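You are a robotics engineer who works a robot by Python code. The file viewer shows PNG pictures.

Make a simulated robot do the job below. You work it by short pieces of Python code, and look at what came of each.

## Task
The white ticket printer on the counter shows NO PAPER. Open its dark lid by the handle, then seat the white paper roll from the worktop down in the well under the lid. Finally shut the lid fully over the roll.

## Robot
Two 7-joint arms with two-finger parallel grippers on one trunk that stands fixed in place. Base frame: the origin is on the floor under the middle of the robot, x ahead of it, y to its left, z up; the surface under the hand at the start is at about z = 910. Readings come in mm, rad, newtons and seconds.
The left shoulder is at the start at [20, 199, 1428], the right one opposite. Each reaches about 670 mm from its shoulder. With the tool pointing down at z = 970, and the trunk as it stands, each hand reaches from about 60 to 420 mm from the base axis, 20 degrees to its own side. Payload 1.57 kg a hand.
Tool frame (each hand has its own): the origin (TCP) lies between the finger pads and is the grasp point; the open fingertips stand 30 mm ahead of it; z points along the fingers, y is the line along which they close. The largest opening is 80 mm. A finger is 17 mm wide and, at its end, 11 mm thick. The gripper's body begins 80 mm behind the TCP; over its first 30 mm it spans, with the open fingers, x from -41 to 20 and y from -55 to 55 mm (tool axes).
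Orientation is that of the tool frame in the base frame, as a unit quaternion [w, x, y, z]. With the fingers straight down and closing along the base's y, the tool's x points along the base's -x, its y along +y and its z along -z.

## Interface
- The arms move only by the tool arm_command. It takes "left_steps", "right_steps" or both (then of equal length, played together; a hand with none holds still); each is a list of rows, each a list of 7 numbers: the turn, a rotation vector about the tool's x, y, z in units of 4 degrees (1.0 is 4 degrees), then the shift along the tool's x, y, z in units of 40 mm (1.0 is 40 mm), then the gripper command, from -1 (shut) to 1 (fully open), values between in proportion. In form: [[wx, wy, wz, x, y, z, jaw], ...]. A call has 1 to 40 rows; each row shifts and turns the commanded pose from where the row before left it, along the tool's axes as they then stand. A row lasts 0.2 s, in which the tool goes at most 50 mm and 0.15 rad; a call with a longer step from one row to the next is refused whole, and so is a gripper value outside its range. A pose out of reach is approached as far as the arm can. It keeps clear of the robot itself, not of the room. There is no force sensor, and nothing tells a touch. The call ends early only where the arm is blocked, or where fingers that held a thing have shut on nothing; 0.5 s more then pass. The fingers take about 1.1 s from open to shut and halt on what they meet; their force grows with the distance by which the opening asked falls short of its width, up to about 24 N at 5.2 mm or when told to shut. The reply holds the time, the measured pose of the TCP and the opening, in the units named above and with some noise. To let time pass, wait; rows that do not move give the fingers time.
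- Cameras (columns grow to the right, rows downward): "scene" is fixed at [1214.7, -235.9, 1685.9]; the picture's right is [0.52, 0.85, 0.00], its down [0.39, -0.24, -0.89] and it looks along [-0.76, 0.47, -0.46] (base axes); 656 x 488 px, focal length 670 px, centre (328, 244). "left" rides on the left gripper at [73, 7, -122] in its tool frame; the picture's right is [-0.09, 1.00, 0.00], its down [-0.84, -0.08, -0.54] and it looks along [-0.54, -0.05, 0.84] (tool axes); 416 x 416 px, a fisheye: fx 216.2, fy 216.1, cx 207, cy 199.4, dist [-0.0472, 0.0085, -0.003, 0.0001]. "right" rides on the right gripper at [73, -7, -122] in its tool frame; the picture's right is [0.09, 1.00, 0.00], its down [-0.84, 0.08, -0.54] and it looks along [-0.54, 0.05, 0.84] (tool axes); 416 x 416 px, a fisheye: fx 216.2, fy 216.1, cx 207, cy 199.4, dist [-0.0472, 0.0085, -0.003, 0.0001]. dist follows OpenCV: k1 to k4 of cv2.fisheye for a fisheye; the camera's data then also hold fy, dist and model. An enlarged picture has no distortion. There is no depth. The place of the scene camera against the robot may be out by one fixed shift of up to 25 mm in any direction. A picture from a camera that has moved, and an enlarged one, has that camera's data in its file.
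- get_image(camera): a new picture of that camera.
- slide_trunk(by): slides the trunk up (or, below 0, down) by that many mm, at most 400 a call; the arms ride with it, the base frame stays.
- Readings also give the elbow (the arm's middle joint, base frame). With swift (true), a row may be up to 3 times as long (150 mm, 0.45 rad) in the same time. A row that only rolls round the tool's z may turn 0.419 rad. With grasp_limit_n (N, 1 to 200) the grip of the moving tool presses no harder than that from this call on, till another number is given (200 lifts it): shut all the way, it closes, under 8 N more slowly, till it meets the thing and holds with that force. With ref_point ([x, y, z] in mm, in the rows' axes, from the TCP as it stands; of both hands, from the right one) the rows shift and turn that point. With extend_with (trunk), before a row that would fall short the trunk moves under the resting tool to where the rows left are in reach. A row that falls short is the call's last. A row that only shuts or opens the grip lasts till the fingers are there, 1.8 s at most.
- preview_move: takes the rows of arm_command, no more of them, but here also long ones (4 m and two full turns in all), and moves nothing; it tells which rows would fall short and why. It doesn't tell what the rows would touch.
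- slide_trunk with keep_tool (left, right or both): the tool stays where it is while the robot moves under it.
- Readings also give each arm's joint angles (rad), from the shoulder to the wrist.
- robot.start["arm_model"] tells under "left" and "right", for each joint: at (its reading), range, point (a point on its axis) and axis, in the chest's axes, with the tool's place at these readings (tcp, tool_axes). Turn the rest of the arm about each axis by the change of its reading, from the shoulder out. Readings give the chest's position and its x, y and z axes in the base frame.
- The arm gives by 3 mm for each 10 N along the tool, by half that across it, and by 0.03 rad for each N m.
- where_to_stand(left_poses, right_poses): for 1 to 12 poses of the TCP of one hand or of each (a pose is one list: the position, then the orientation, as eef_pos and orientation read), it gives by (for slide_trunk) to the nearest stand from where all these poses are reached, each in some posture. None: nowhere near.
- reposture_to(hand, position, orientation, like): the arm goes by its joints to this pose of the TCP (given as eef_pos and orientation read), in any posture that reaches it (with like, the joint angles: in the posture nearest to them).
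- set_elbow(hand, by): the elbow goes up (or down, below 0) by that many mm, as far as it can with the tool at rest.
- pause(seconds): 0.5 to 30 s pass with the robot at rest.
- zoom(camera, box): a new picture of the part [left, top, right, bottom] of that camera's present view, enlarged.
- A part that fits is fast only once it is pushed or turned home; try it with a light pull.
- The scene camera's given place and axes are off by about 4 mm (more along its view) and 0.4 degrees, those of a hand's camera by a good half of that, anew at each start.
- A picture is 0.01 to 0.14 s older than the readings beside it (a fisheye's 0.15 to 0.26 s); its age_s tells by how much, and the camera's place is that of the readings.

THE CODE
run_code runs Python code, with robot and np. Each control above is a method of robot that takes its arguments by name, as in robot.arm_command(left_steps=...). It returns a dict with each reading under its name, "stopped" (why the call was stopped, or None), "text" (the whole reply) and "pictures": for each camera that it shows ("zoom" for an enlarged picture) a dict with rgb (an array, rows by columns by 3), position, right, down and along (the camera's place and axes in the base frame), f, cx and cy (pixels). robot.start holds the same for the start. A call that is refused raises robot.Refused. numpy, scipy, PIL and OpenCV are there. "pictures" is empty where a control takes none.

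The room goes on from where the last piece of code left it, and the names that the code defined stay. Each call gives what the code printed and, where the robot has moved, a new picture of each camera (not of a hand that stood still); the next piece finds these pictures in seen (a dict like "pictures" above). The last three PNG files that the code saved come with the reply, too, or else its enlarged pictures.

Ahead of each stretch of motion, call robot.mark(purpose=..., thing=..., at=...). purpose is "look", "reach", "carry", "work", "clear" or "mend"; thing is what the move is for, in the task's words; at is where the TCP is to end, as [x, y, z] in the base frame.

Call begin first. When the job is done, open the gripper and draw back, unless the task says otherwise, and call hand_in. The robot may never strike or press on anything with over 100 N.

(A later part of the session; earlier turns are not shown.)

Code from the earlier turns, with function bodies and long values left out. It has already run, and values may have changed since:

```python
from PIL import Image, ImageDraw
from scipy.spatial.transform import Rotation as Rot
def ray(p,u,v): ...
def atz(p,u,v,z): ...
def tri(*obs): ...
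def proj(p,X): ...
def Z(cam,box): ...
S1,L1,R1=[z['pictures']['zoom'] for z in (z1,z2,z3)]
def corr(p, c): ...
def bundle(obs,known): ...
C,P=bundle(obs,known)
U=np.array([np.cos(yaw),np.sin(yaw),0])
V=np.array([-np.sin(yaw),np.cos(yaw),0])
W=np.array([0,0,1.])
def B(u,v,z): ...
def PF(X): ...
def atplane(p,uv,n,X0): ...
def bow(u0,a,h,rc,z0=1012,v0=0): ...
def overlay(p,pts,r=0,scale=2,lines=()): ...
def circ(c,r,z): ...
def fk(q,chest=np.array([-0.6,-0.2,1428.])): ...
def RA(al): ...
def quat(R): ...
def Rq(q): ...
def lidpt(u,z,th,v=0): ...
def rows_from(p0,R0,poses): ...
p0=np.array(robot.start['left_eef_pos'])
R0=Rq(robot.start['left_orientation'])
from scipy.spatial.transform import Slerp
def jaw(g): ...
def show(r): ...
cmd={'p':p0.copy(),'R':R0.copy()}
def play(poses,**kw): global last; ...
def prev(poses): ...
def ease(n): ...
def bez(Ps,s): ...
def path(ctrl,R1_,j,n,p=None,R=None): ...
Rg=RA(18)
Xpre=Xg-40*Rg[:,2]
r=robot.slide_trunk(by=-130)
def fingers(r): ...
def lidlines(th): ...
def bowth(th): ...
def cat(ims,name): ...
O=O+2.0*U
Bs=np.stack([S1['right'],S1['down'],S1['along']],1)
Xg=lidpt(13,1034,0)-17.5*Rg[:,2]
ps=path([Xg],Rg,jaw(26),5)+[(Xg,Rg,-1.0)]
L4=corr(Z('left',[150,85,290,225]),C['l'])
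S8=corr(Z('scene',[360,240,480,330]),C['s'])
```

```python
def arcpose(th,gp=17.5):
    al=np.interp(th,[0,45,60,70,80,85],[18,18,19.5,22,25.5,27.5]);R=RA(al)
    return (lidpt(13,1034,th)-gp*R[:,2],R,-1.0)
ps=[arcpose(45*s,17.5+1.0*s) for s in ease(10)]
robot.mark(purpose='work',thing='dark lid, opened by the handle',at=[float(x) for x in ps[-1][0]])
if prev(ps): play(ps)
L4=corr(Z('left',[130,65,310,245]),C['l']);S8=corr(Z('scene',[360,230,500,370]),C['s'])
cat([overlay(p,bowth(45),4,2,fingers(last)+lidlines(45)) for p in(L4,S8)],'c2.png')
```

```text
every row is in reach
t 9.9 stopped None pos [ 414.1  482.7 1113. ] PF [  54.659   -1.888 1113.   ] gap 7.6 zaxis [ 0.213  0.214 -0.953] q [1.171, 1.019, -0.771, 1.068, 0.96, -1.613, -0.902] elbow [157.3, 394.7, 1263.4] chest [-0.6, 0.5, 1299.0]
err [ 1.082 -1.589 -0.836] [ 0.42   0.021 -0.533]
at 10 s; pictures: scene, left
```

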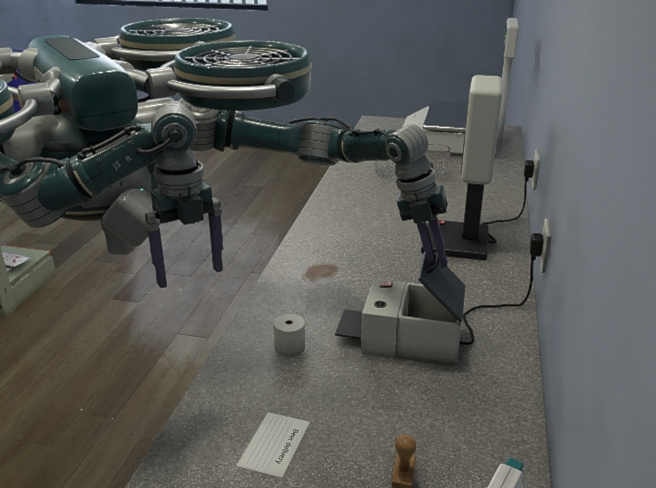

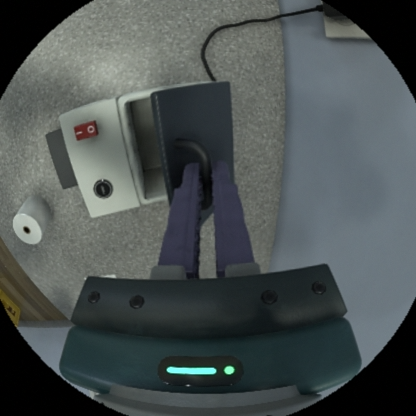

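View /workdir/runs/start0/c2.png

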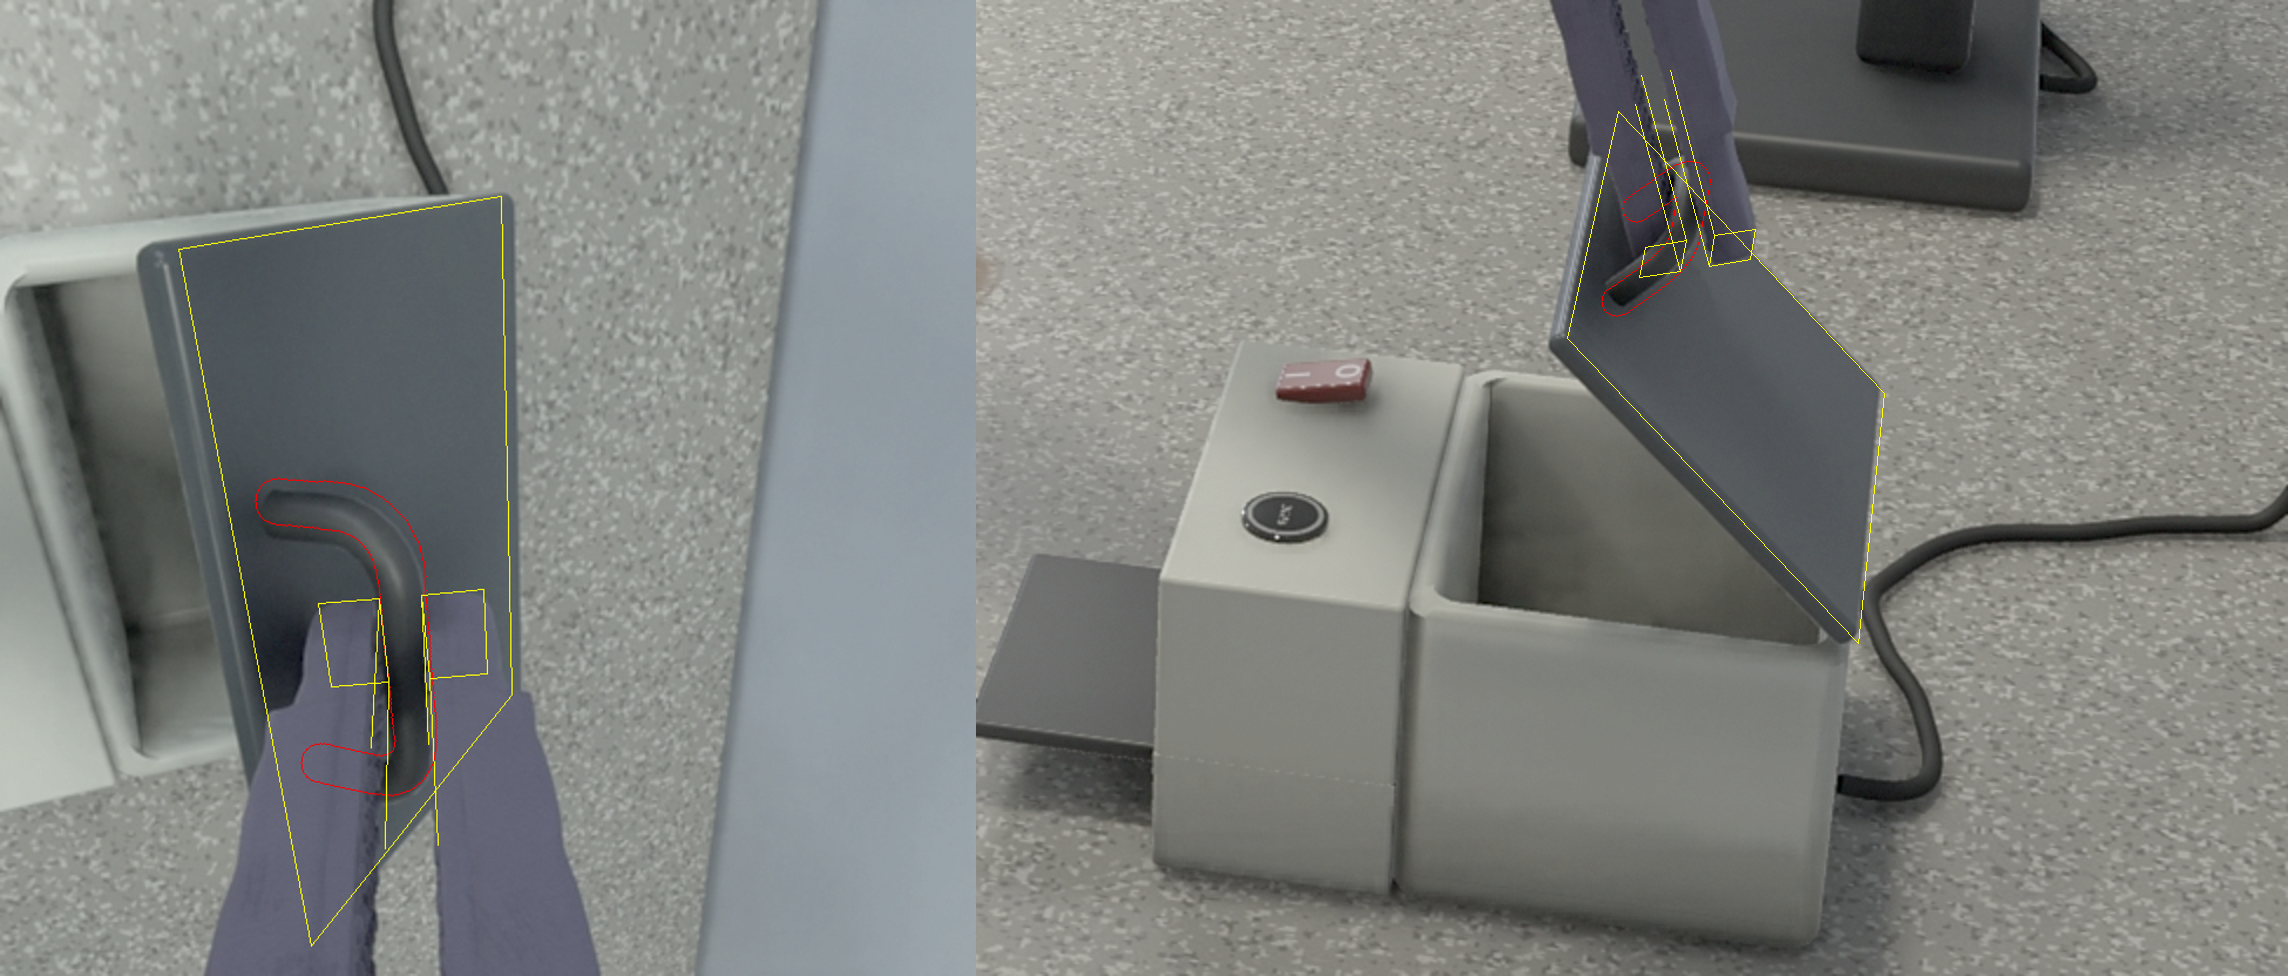

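```python
ps=[arcpose(45+40*s,18.5+0.5*s) for s in ease(10)]
robot.mark(purpose='work',thing='dark lid, opened by the handle',at=[float(x) for x in ps[-1][0]])
if prev(ps): play(ps)
L4=corr(Z('left',[90,65,270,245]),C['l']);S8=corr(Z('scene',[360,220,510,370]),C['s'])
cat([overlay(p,bowth(85),4,2,fingers(last)+lidlines(85)) for p in(L4,S8)],'c3.png')
```

```text
every row is in reach
t 12.3 stopped None pos [ 459.4  529.5 1126.1] PF [ 119.784   -0.828 1126.1  ] gap 7.4 zaxis [ 0.318  0.32  -0.893] q [1.381, 0.827, -0.822, 0.565, 0.787, -1.339, -1.147] elbow [195.8, 362.5, 1285.0] chest [-0.4, 0.4, 1299.0]
err [-0.273 -1.443  0.814] [ 0.696  0.059 -0.399]
at 12 s; pictures: scene, left
```

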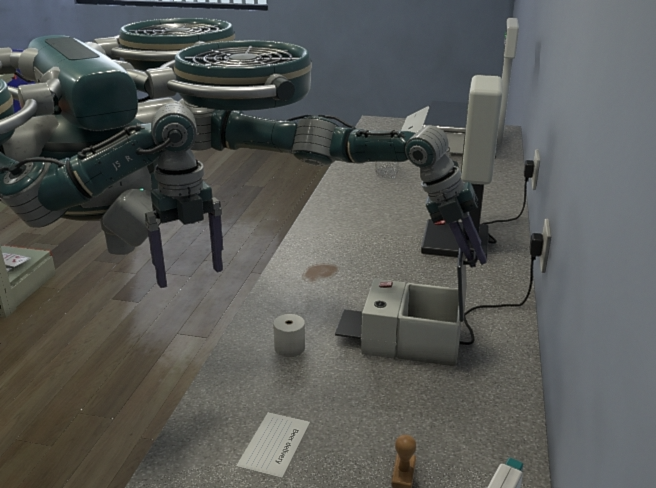

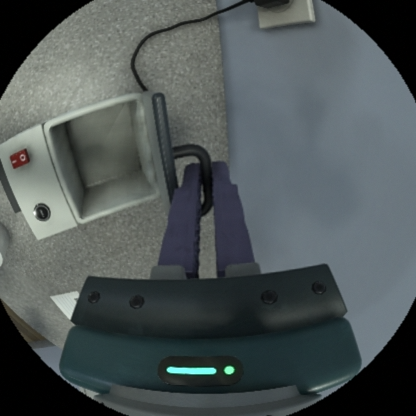

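View /workdir/runs/start0/c3.png

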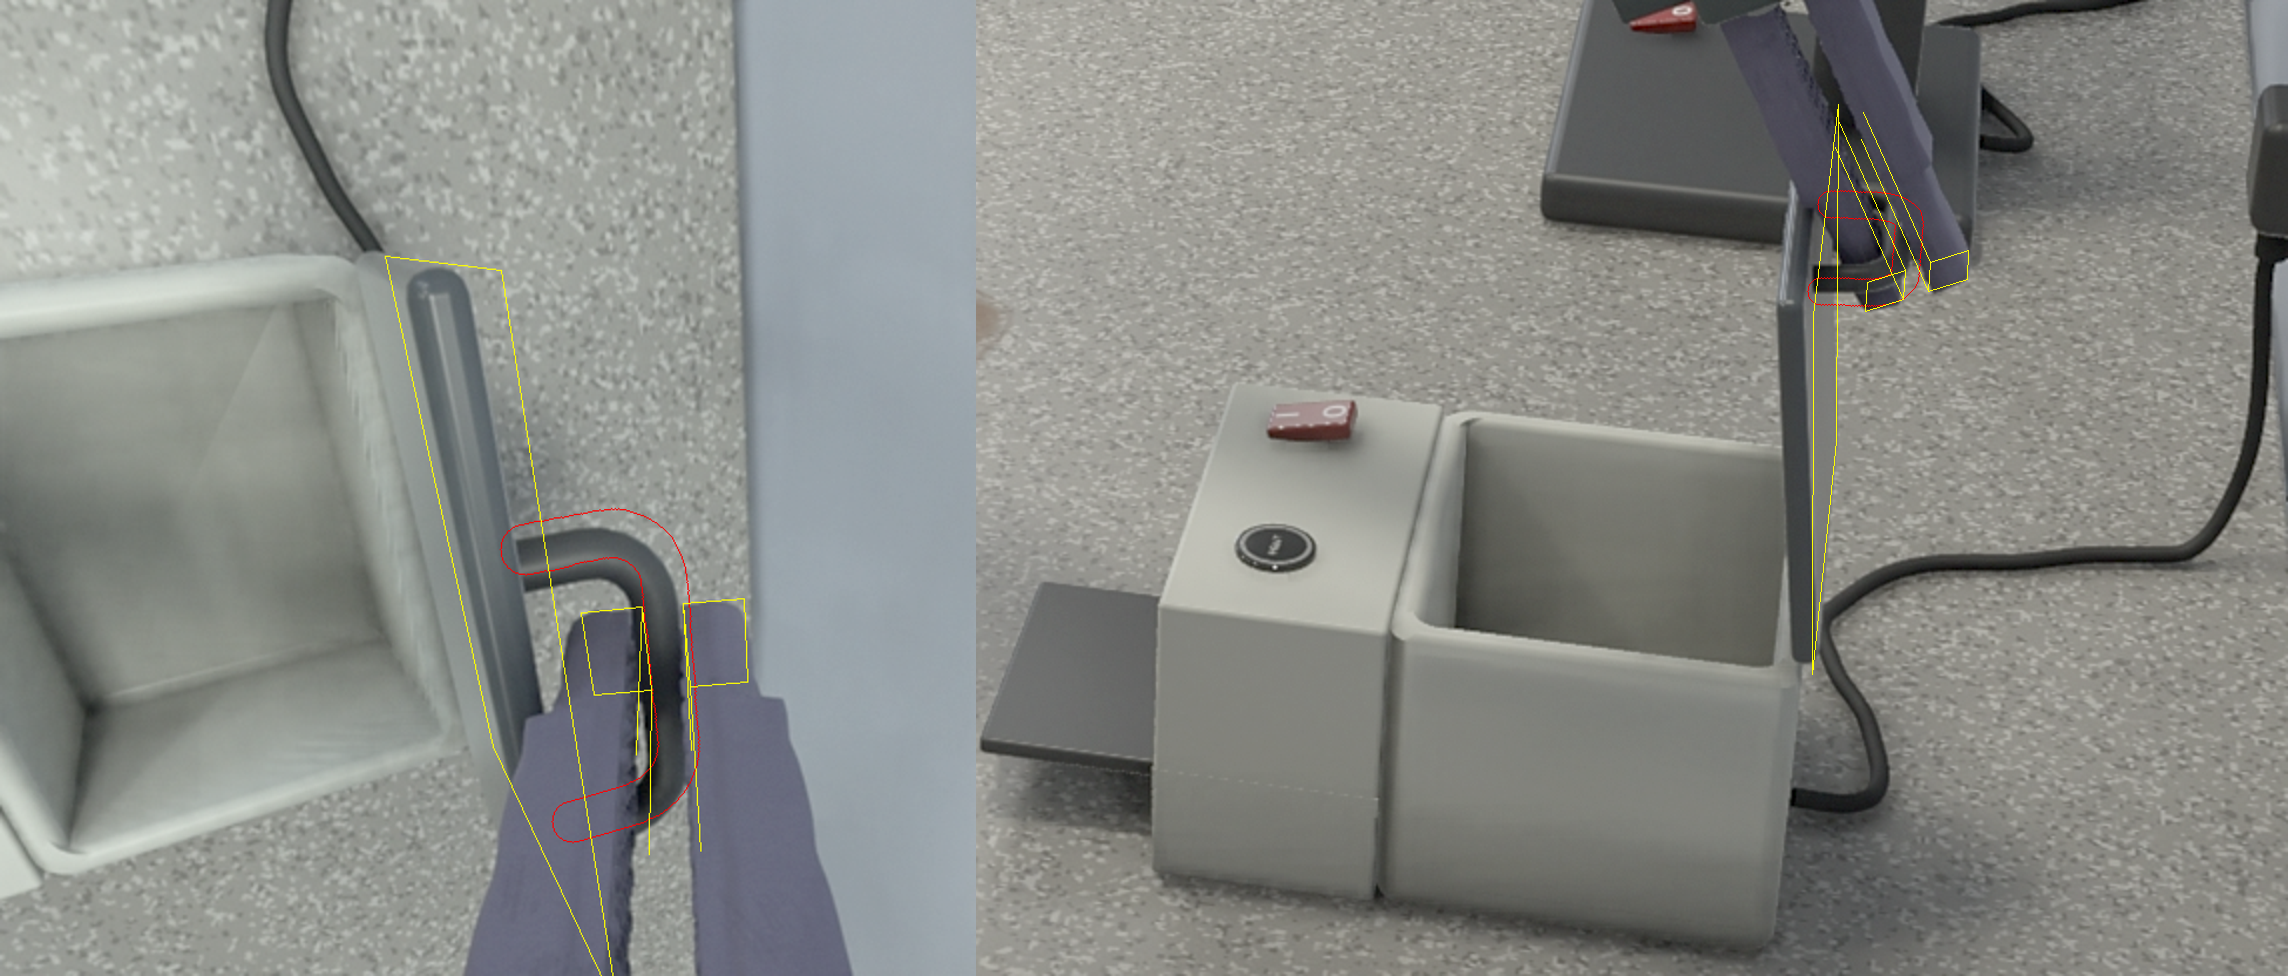

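```python
LW=corr(Z('left',[30,80,180,230]),C['l'])
La=corr(Z('left',[150,130,250,230]),C['l'])
Sa=corr(Z('scene',[430,230,510,290]),C['s'])
HU,HZ=113.,1009.
R=cmd['R'];X=cmd['p']
robot.mark(purpose='clear',thing='handle of the dark lid',at=[float(x) for x in X-50*R[:,2]])
play([(X,R,jaw(14)),(X-3*R[:,2],R,jaw(14)),(X-6*R[:,2],R,jaw(14))])
Lb=corr(Z('left',[150,130,250,230]),C['l'])
Sb=corr(Z('scene',[430,230,510,290]),C['s'])
overlay(LW,[],0,2).save('well.png')
cat([overlay(p,[],0,2) for p in(La,Lb)],'c4.png')
cat([overlay(p,[],0,1) for p in(Sa,Sb)],'c5.png')
```

```text
t 13.7 stopped None pos [ 457.7  528.3 1129.4] PF [ 117.733   -0.474 1129.4  ] gap 14.1 zaxis [ 0.322  0.325 -0.889] q [1.358, 0.859, -0.817, 0.644, 0.794, -1.365, -1.122] elbow [191.7, 367.1, 1279.3] chest [-0.7, 0.5, 1298.9]
err [-0.014 -0.684 -1.208] [0.265 0.133 0.036]
at 14 s; pictures: scene, left, well.png, c4.png, c5.png
```

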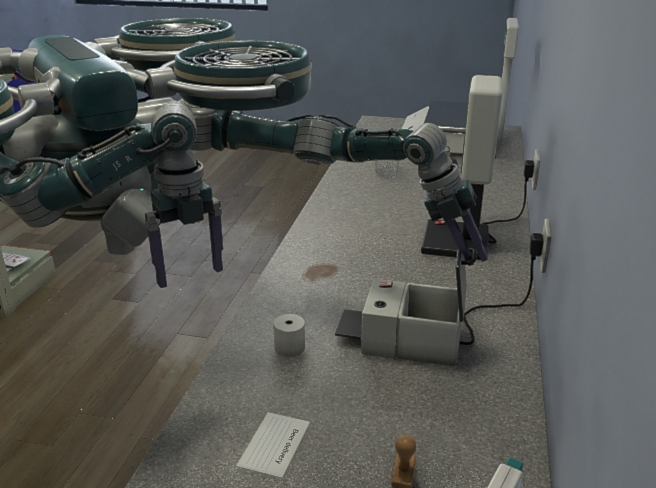

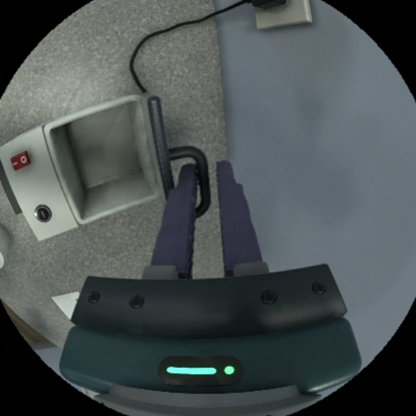

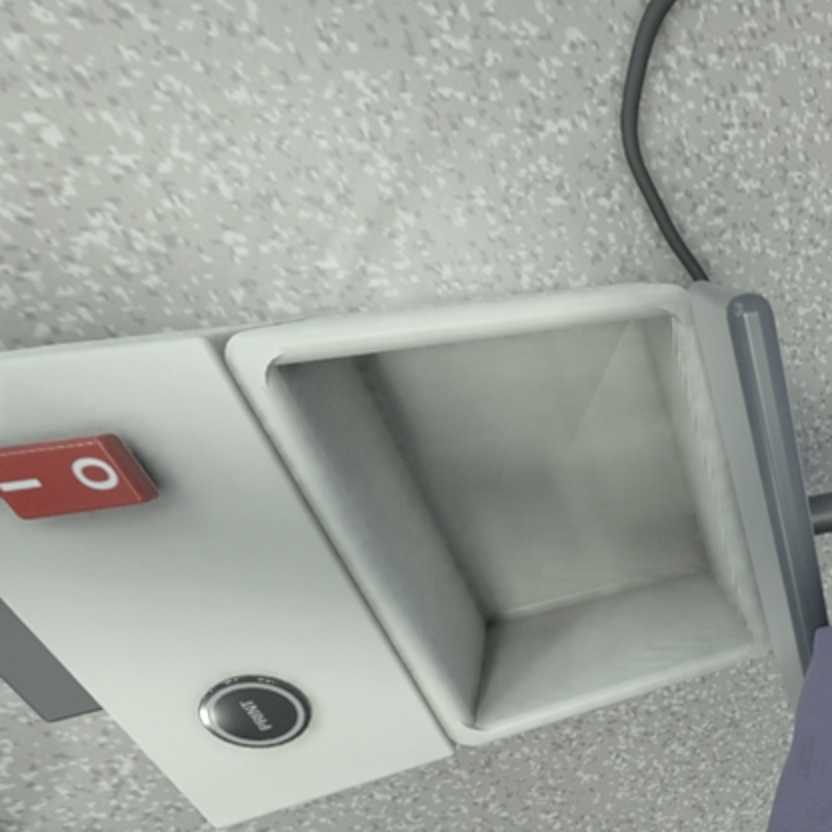

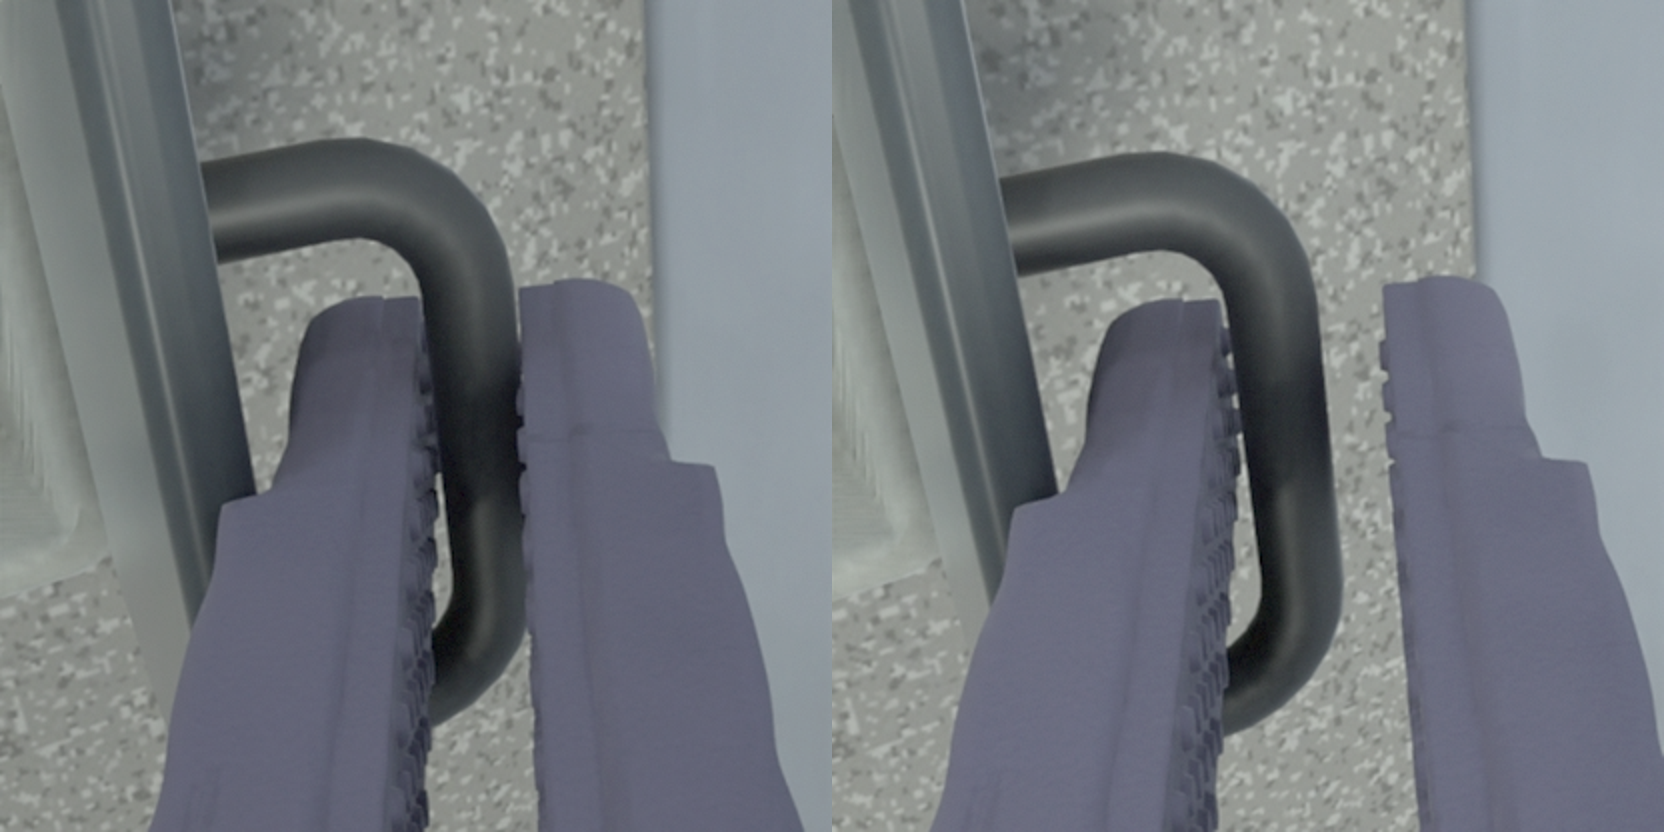

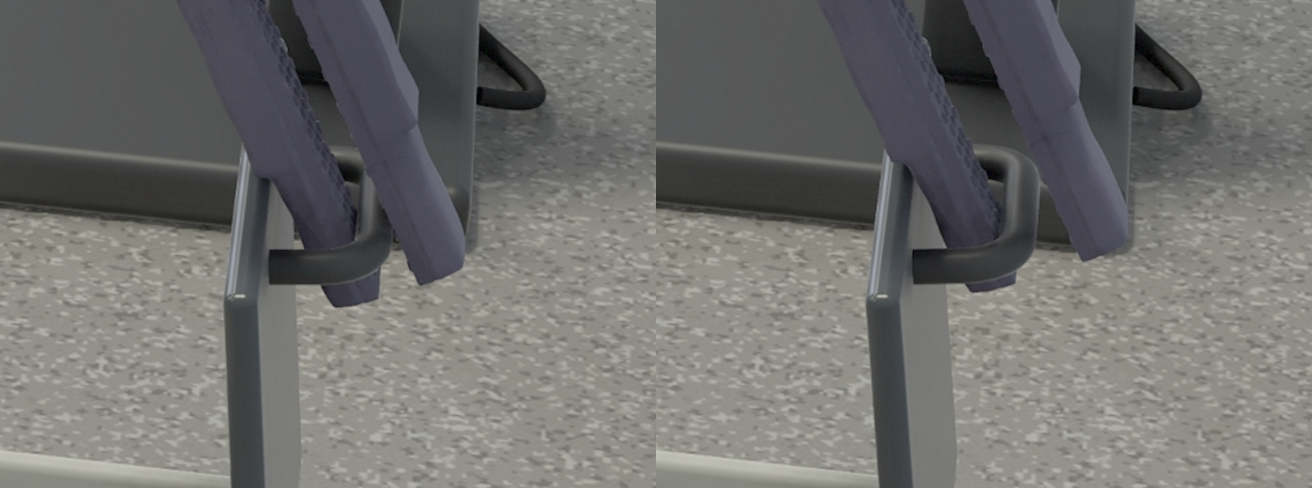

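View /workdir/runs/start0/c4.png

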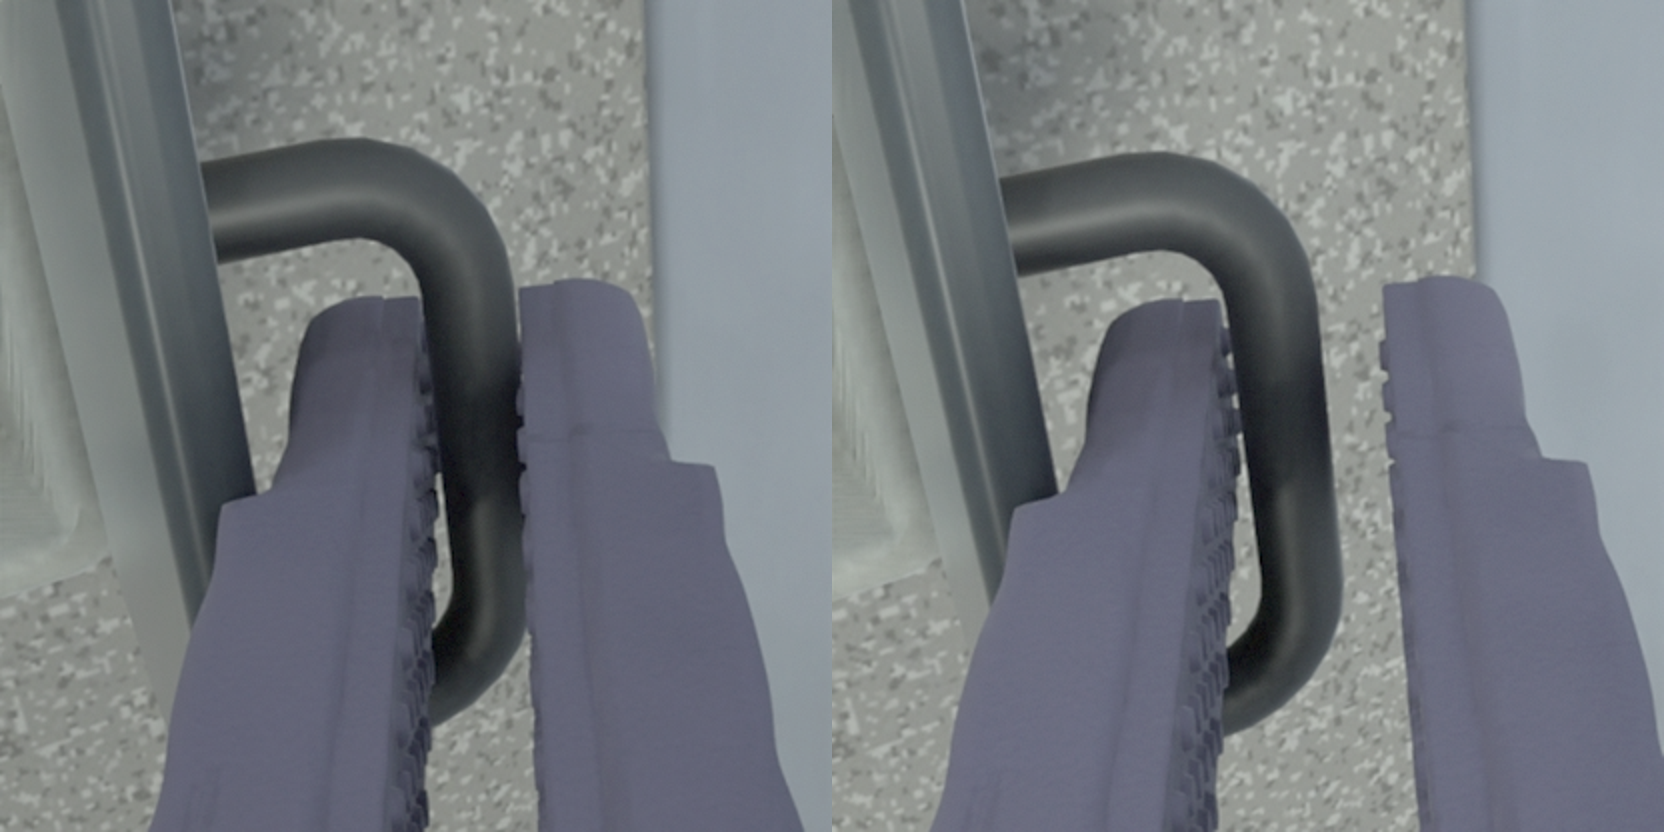

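```python
Lc=Z('left',[182,150,232,200]);Sc=Z('scene',[455,242,490,268])
cat([overlay(p,[],0,2) for p in(Lc,Sc)],'c6.png')
for uv in [(272,365),(680,313),(470,727),(755,643)]: print('rim',PF(atz(LW,uv[0]/2,uv[1]/2,1003)))
for uv in [(487,622),(708,572)]: print('floor',PF(atplane(LW,(uv[0]/2,uv[1]/2),V,B(0,-56,0))))
```

```text
rim [   6.014   57.266 1003.   ]
rim [ 106.547   57.37  1003.   ]
rim [   4.513  -56.719 1003.   ]
rim [ 104.177  -57.973 1003.   ]
floor [  5.851 -56.    916.531]
floor [102.196 -56.    925.414]
at 14 s; pictures: none, as the robot has not moved
```

View /workdir/runs/start0/c6.png

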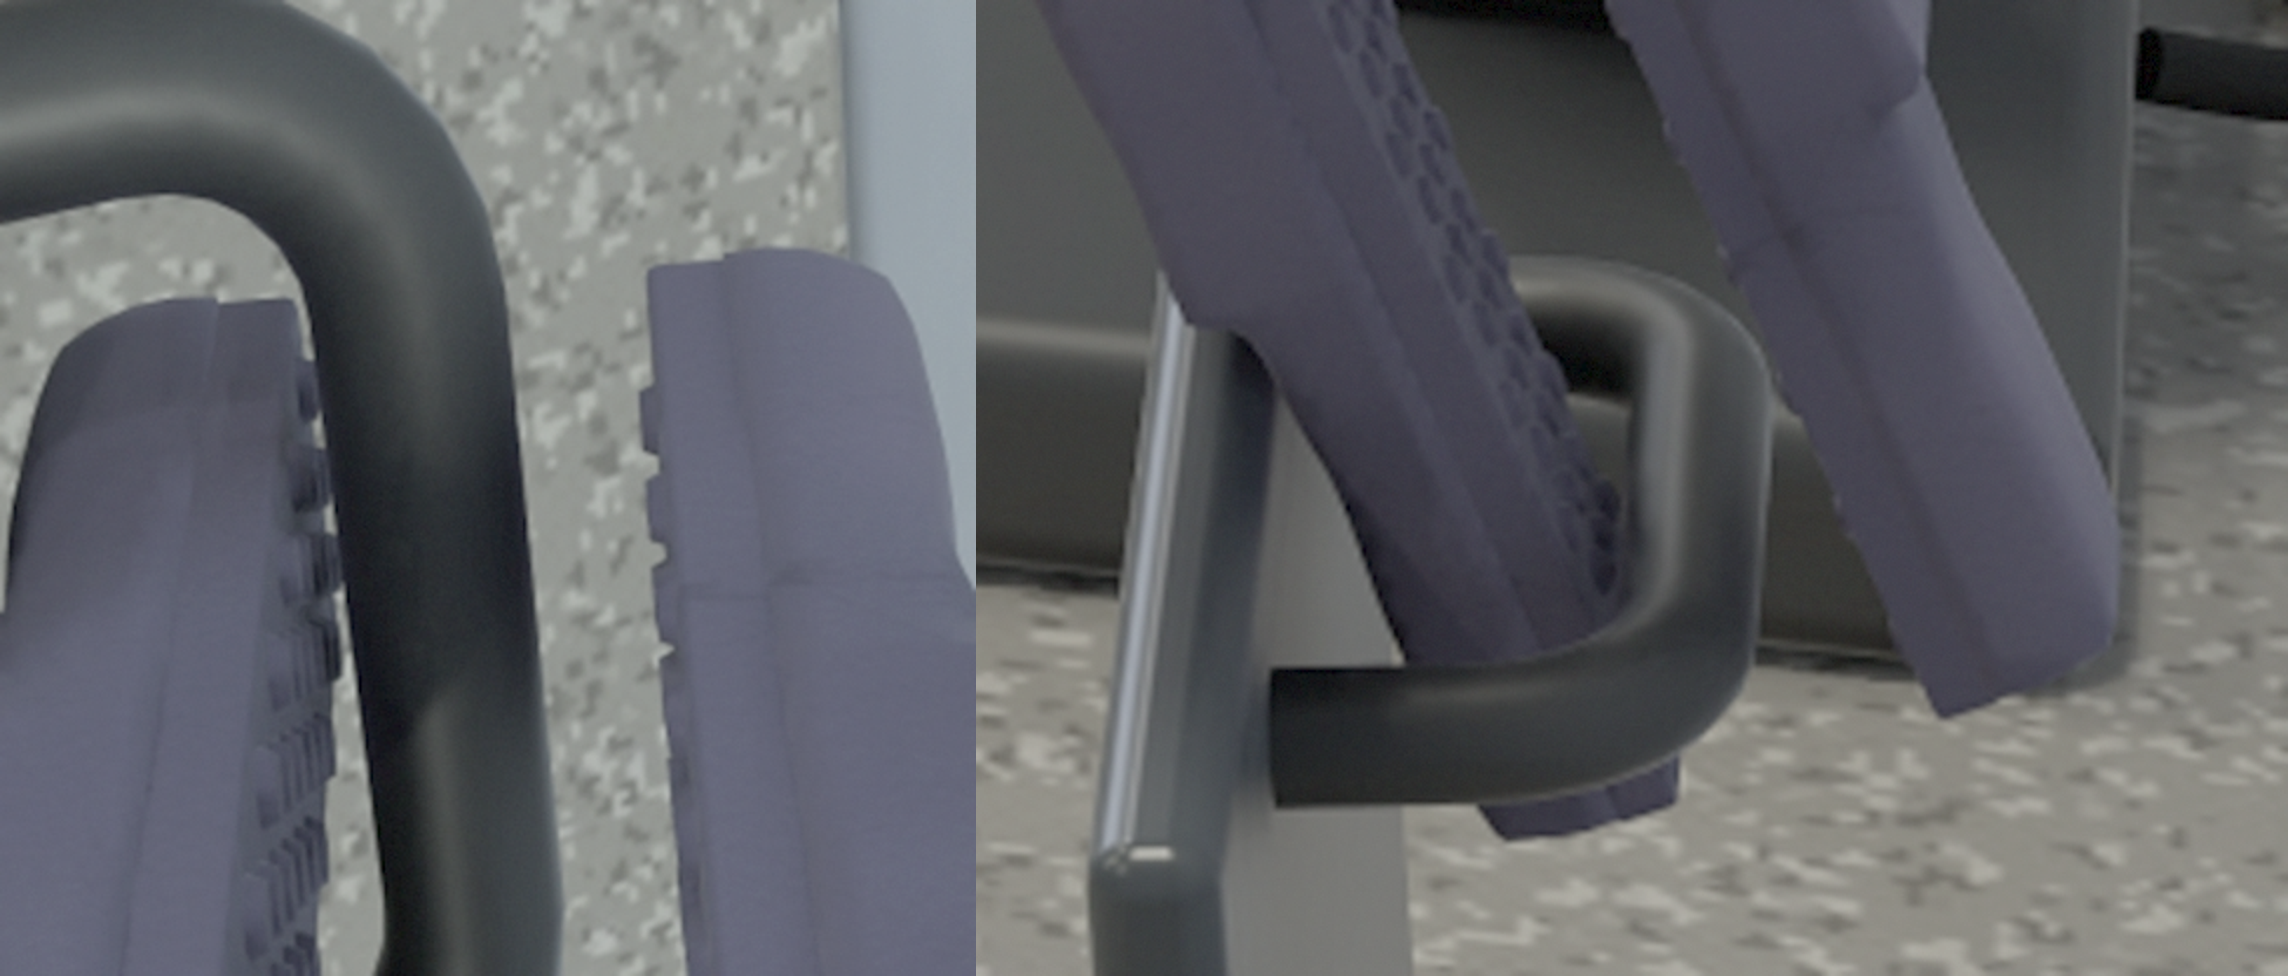

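```python
R=RA(25);X=lidpt(13,1034,80)-22.5*R[:,2]+2.2*R[:,1]
print(PF(X),PF(cmd['p']))
ps=path([X],R,jaw(14),2)
if prev(ps): play(ps)
Ld=Z('left',[182,150,232,200]);Sd=Z('scene',[455,242,490,268])
cat([overlay(p,[],0,2) for p in(Ld,Sd)],'c7.png')
```

```text
[ 112.74    -0.    1133.144] [ 118.227   -0.    1130.608]
every row is in reach
t 14.6 stopped None pos [ 454.   524.1 1132.6] PF [ 112.147   -0.828 1132.6  ] gap 13.7 zaxis [ 0.296  0.3   -0.907] q [1.396, 0.836, -0.819, 0.593, 0.796, -1.401, -1.152] elbow [197.6, 361.7, 1285.0] chest [-0.6, 0.6, 1299.0]
err [ 0.166 -1.005 -0.544] [0.065 0.149 0.228]
at 15 s; pictures: scene, left
```

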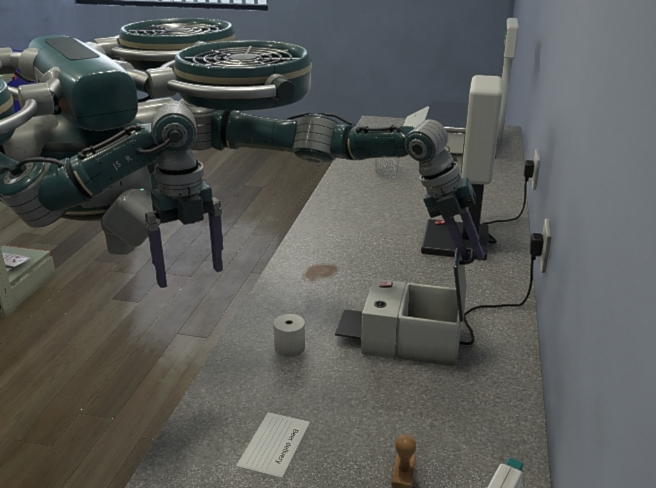

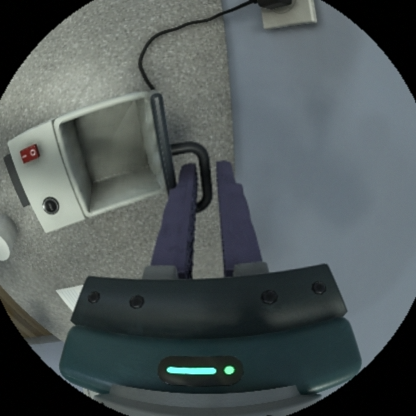

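View /workdir/runs/start0/c7.png

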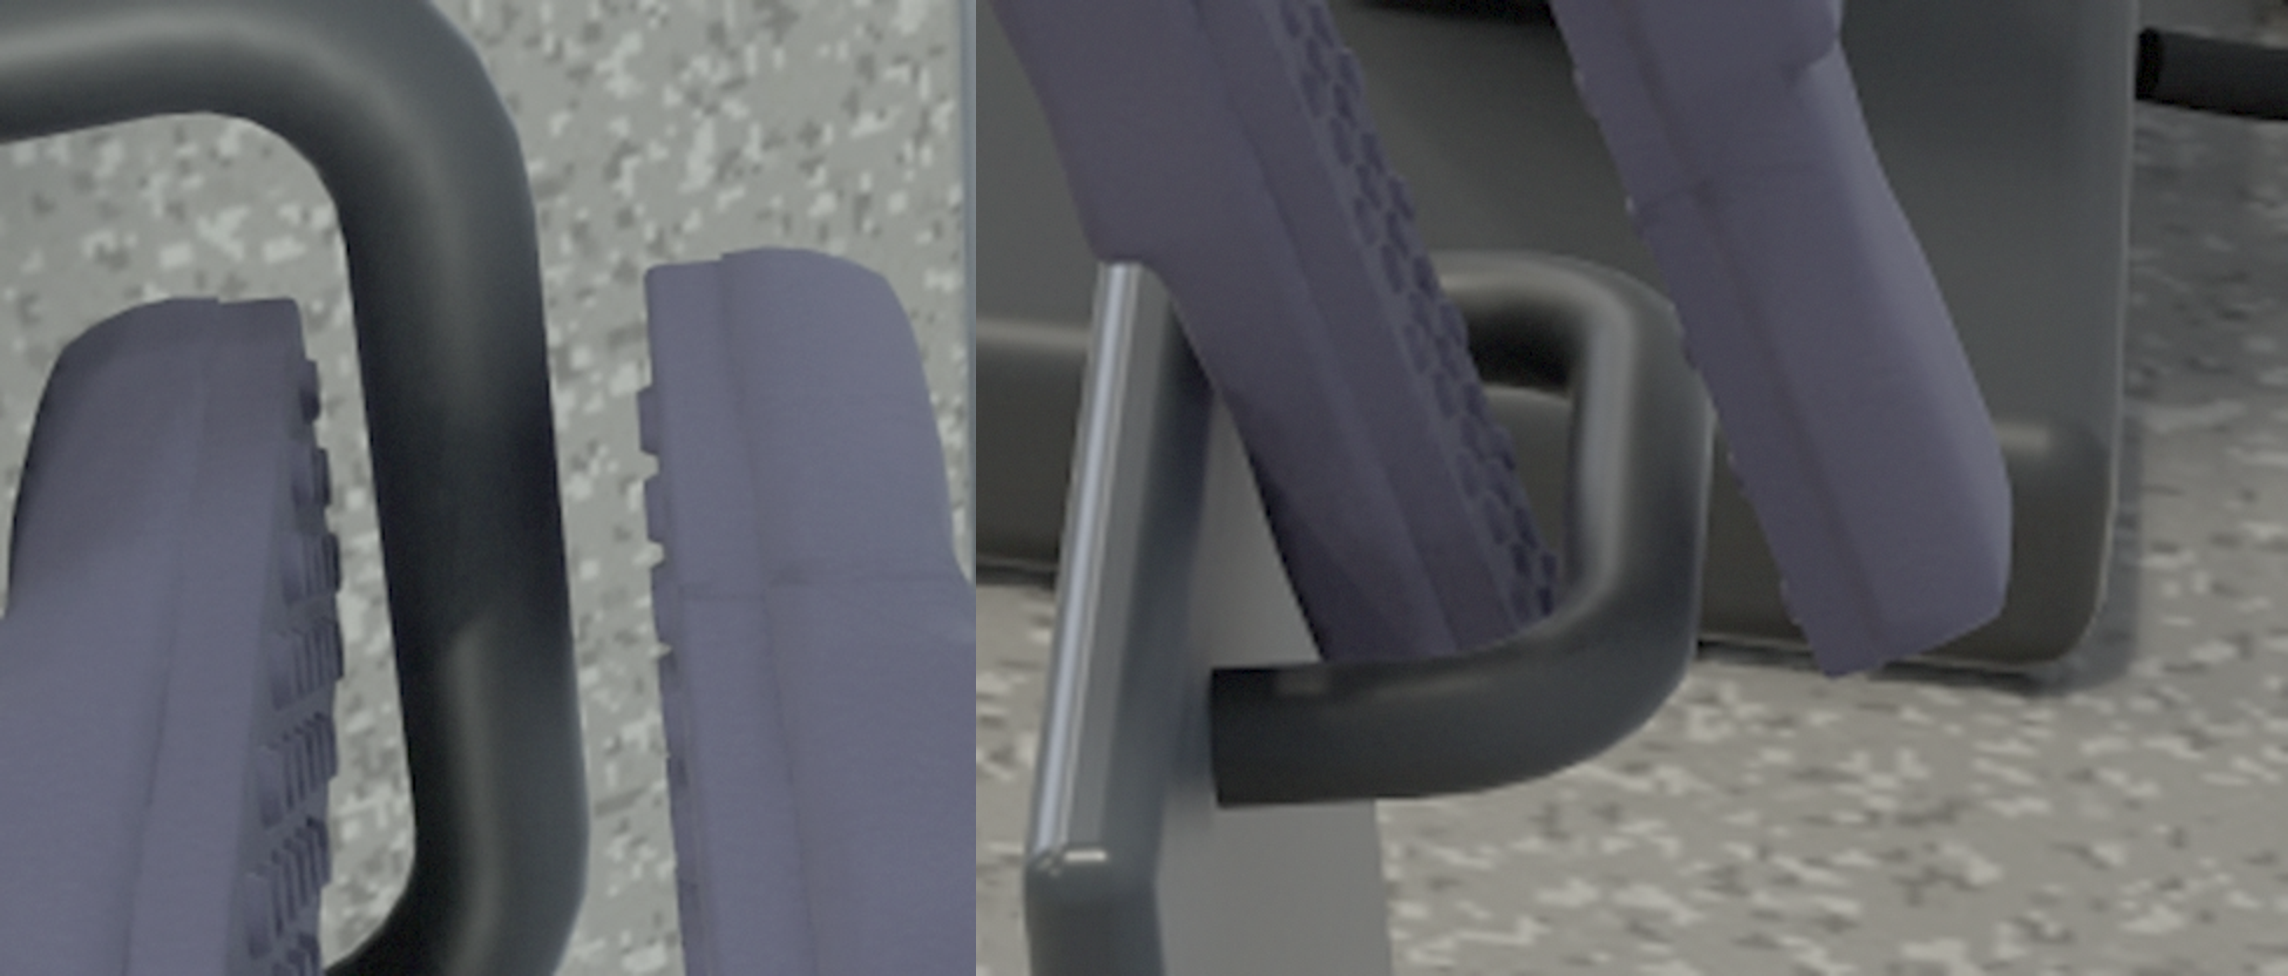

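```python
Le=Z('left',[182,150,232,200])
for p in (Ld,Le):
    row=p['rgb'][250].astype(float).mean(1);print(np.where(np.abs(np.diff((row>90).astype(int))))[0])
def RB(al):  # fingers close along v, camera on the robot's side
    a=np.radians(al);z=np.sin(a)*U-np.cos(a)*W;return np.stack([np.cross(V,z),V,z],1)
Rr=RB(16);rollc=np.array([283.3,244.7,947.])
Xr=rollc-10*Rr[:,2];Xrp=Xr-70*Rr[:,2]
pa,Ra=cmd['p'].copy(),cmd['R'].copy()
X1=pa-28*Ra[:,2]
ps=[(pa-d*Ra[:,2],Ra,jaw(14)) for d in(6,16,28)]
sl=Slerp([0,1],Rot.from_matrix([Ra,Rr]));n=16
for i in range(1,n+1):
    t=i/n;s=0.75*t+0.25*(3*t*t-2*t**3)+0.35*t*t*(1-t)
    ps.append((bez([X1,X1-95*Ra[:,2],Xrp-130*Rr[:,2]+25*U,Xrp],s),sl(min(1,ease(n)[i-1])).as_matrix(),jaw(14 if i<3 else 80)))
for X,R,j in ps: print(PF(X),round(j,2))
Xw=B(54,0,953)-10*Rr[:,2]
prev(ps+[(Xr,Rr,1),(Xr+140*W,Rr,1),(Xw+135*W-8*U,Rr,1),(Xw,Rr,1)])
print(np.abs(np.array(rows_from(pa,Ra,ps))).max(0))
```

```text
[  1 145 162 242 276]
[  1 145 162 242 276]
[ 110.205    0.    1138.582] -0.65
[ 105.978    0.    1147.645] -0.65
[ 100.907   -0.    1158.52 ] -0.65
[  92.821   -0.585 1170.287] -0.65
[  79.188   -2.58  1180.431] -0.65
[  59.477   -6.217 1187.726] 1.0
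[  33.843  -11.53  1191.261] 1.0
[   3.13   -18.356 1190.487] 1.0
[ -31.226  -26.357 1185.222] 1.0
[ -67.358  -35.062 1175.636] 1.0
[-103.191  -43.93  1162.207] 1.0
[-136.677  -52.411 1145.659] 1.0
[-166.039  -60.012 1126.895] 1.0
[-189.974  -66.357 1106.92 ] 1.0
[-207.811  -71.227 1086.778] 1.0
[-219.578  -74.584 1067.492] 1.0
[-225.987  -76.571 1050.02 ] 1.0
[-228.314  -77.478 1035.233] 1.0
[-228.173  -77.69  1023.901] 1.0
left hand would fall short: row 10, 11, 12, 13, 14, 15, 16, 17, 18, 19 (row 10: the arm would meet the robot's body; short by 29.0 mm and 0.105 rad; another posture of the arm reaches the last pose; with extend_with the robot looks for a place from which the rows are in reach)
[0.151 0.151 1.921 0.557 0.911 0.373 1.   ]
at 15 s; pictures: scene, 071_zoom.png
```

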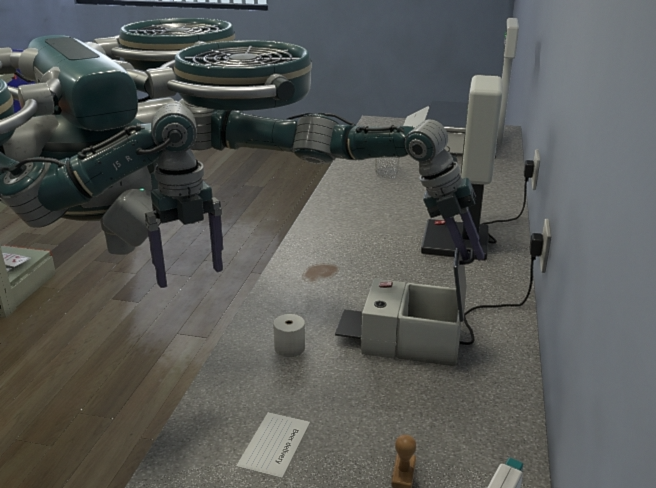

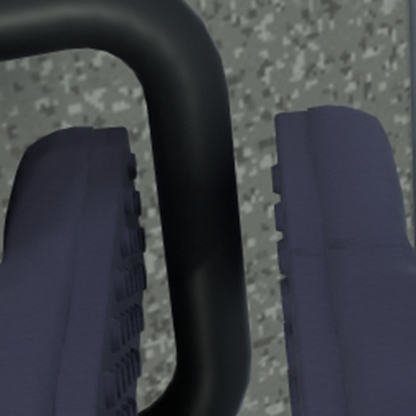

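```python
from scipy.interpolate import CubicSpline
def spl(pts):
    pts=np.array(pts);d=np.r_[0,np.cumsum(np.linalg.norm(np.diff(pts,axis=0),axis=1))]
    cs=CubicSpline(d/d[-1],pts,bc_type='natural');return cs,d[-1]
cs,Ltot=spl([pa,pa-13*Ra[:,2],pa-26*Ra[:,2],B(85,0,1168),B(45,-5,1165),B(-60,-32,1125),B(-180,-66,1078),Xrp-18*Rr[:,2]+8*U,Xrp])
steps=np.array([6,10,13,17,22,28,33,36,38,38,37,34,30,25,20,15,10,6.]);S=np.cumsum(steps)/steps.sum();print(Ltot,steps.sum())
e=np.r_[0,0,0,ease(15)]
ps=[(cs(s),sl(min(1,k)).as_matrix(),jaw(14 if i<5 else 80)) for i,(s,k) in enumerate(zip(S,e))]
for X,R,j in ps: print(PF(X),round(j,2))
prev(ps+[(Xr,Rr,1),(Xr+130*W,Rr,1),(Xw+125*W-8*U,Rr,1),(Xw,Rr,1)])
print(np.abs(np.array(rows_from(pa,Ra,ps))).max(0))
```

```text
412.43267084094884 418.0
[ 110.142    0.005 1138.447] -0.65
[ 106.207   -0.007 1147.541] -0.65
[ 100.148    0.024 1158.749] -0.65
[  85.792    0.026 1167.748] -0.65
[  64.364   -1.837 1169.351] -0.65
[  37.124   -6.525 1162.643] 1.0
[   6.491  -13.438 1152.015] 1.0
[ -25.49   -21.993 1139.196] 1.0
[ -58.355  -31.519 1125.656] 1.0
[ -91.058  -40.986 1113.168] 1.0
[-123.353  -50.169 1101.211] 1.0
[-153.903  -58.74  1089.266] 1.0
[-181.904  -66.528 1077.129] 1.0
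[-204.856  -72.809 1064.855] 1.0
[-219.263  -76.484 1051.955] 1.0
[-225.651  -77.76  1039.568] 1.0
[-227.509  -77.81  1029.936] 1.0
[-228.173  -77.69  1023.901] 1.0
every row is in reach
[0.162 0.162 2.055 0.534 0.906 0.356 1.   ]
at 15 s; pictures: scene
```

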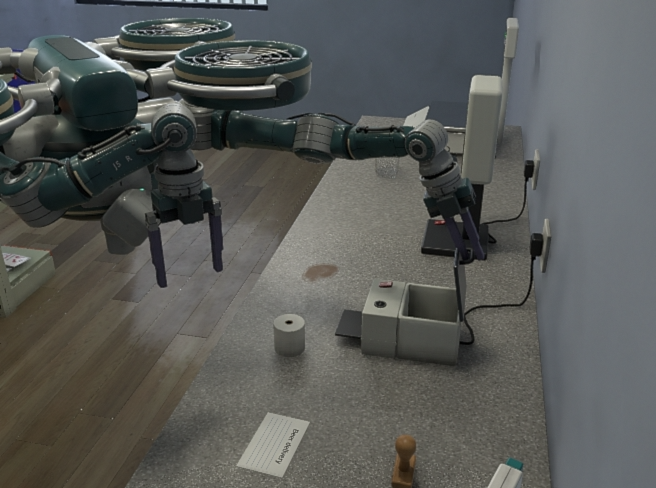

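```python
robot.mark(purpose='reach',thing='white paper roll',at=[float(x) for x in Xr])
play(ps)
Ls=[circ(rollc,30,969),circ(rollc,30,911),circ(rollc,8,969)]
L5=corr(Z('left',[130,70,290,230]),C['l']);S9=corr(Z('scene',[220,230,500,370]),C['s'])
cat([overlay(L5,[],0,2,fingers(last)+Ls),overlay(S9,bowth(80),4,2,fingers(last)+Ls+lidlines(80))],'c8.png')
```

```text
t 18.7 stopped None pos [ 268.8  228.9 1023.5] PF [-227.547  -78.609 1023.5  ] gap 79.8 zaxis [ 0.196  0.194 -0.961] q [0.88, 1.028, -1.182, 2.381, 0.923, -1.784, 2.009] elbow [137.0, 393.6, 1215.9] chest [-0.0, 0.2, 1298.6]
err [ 1.092 -0.208 -0.401] [ 0.075 -0.043  0.204]
at 19 s; pictures: scene, left
```

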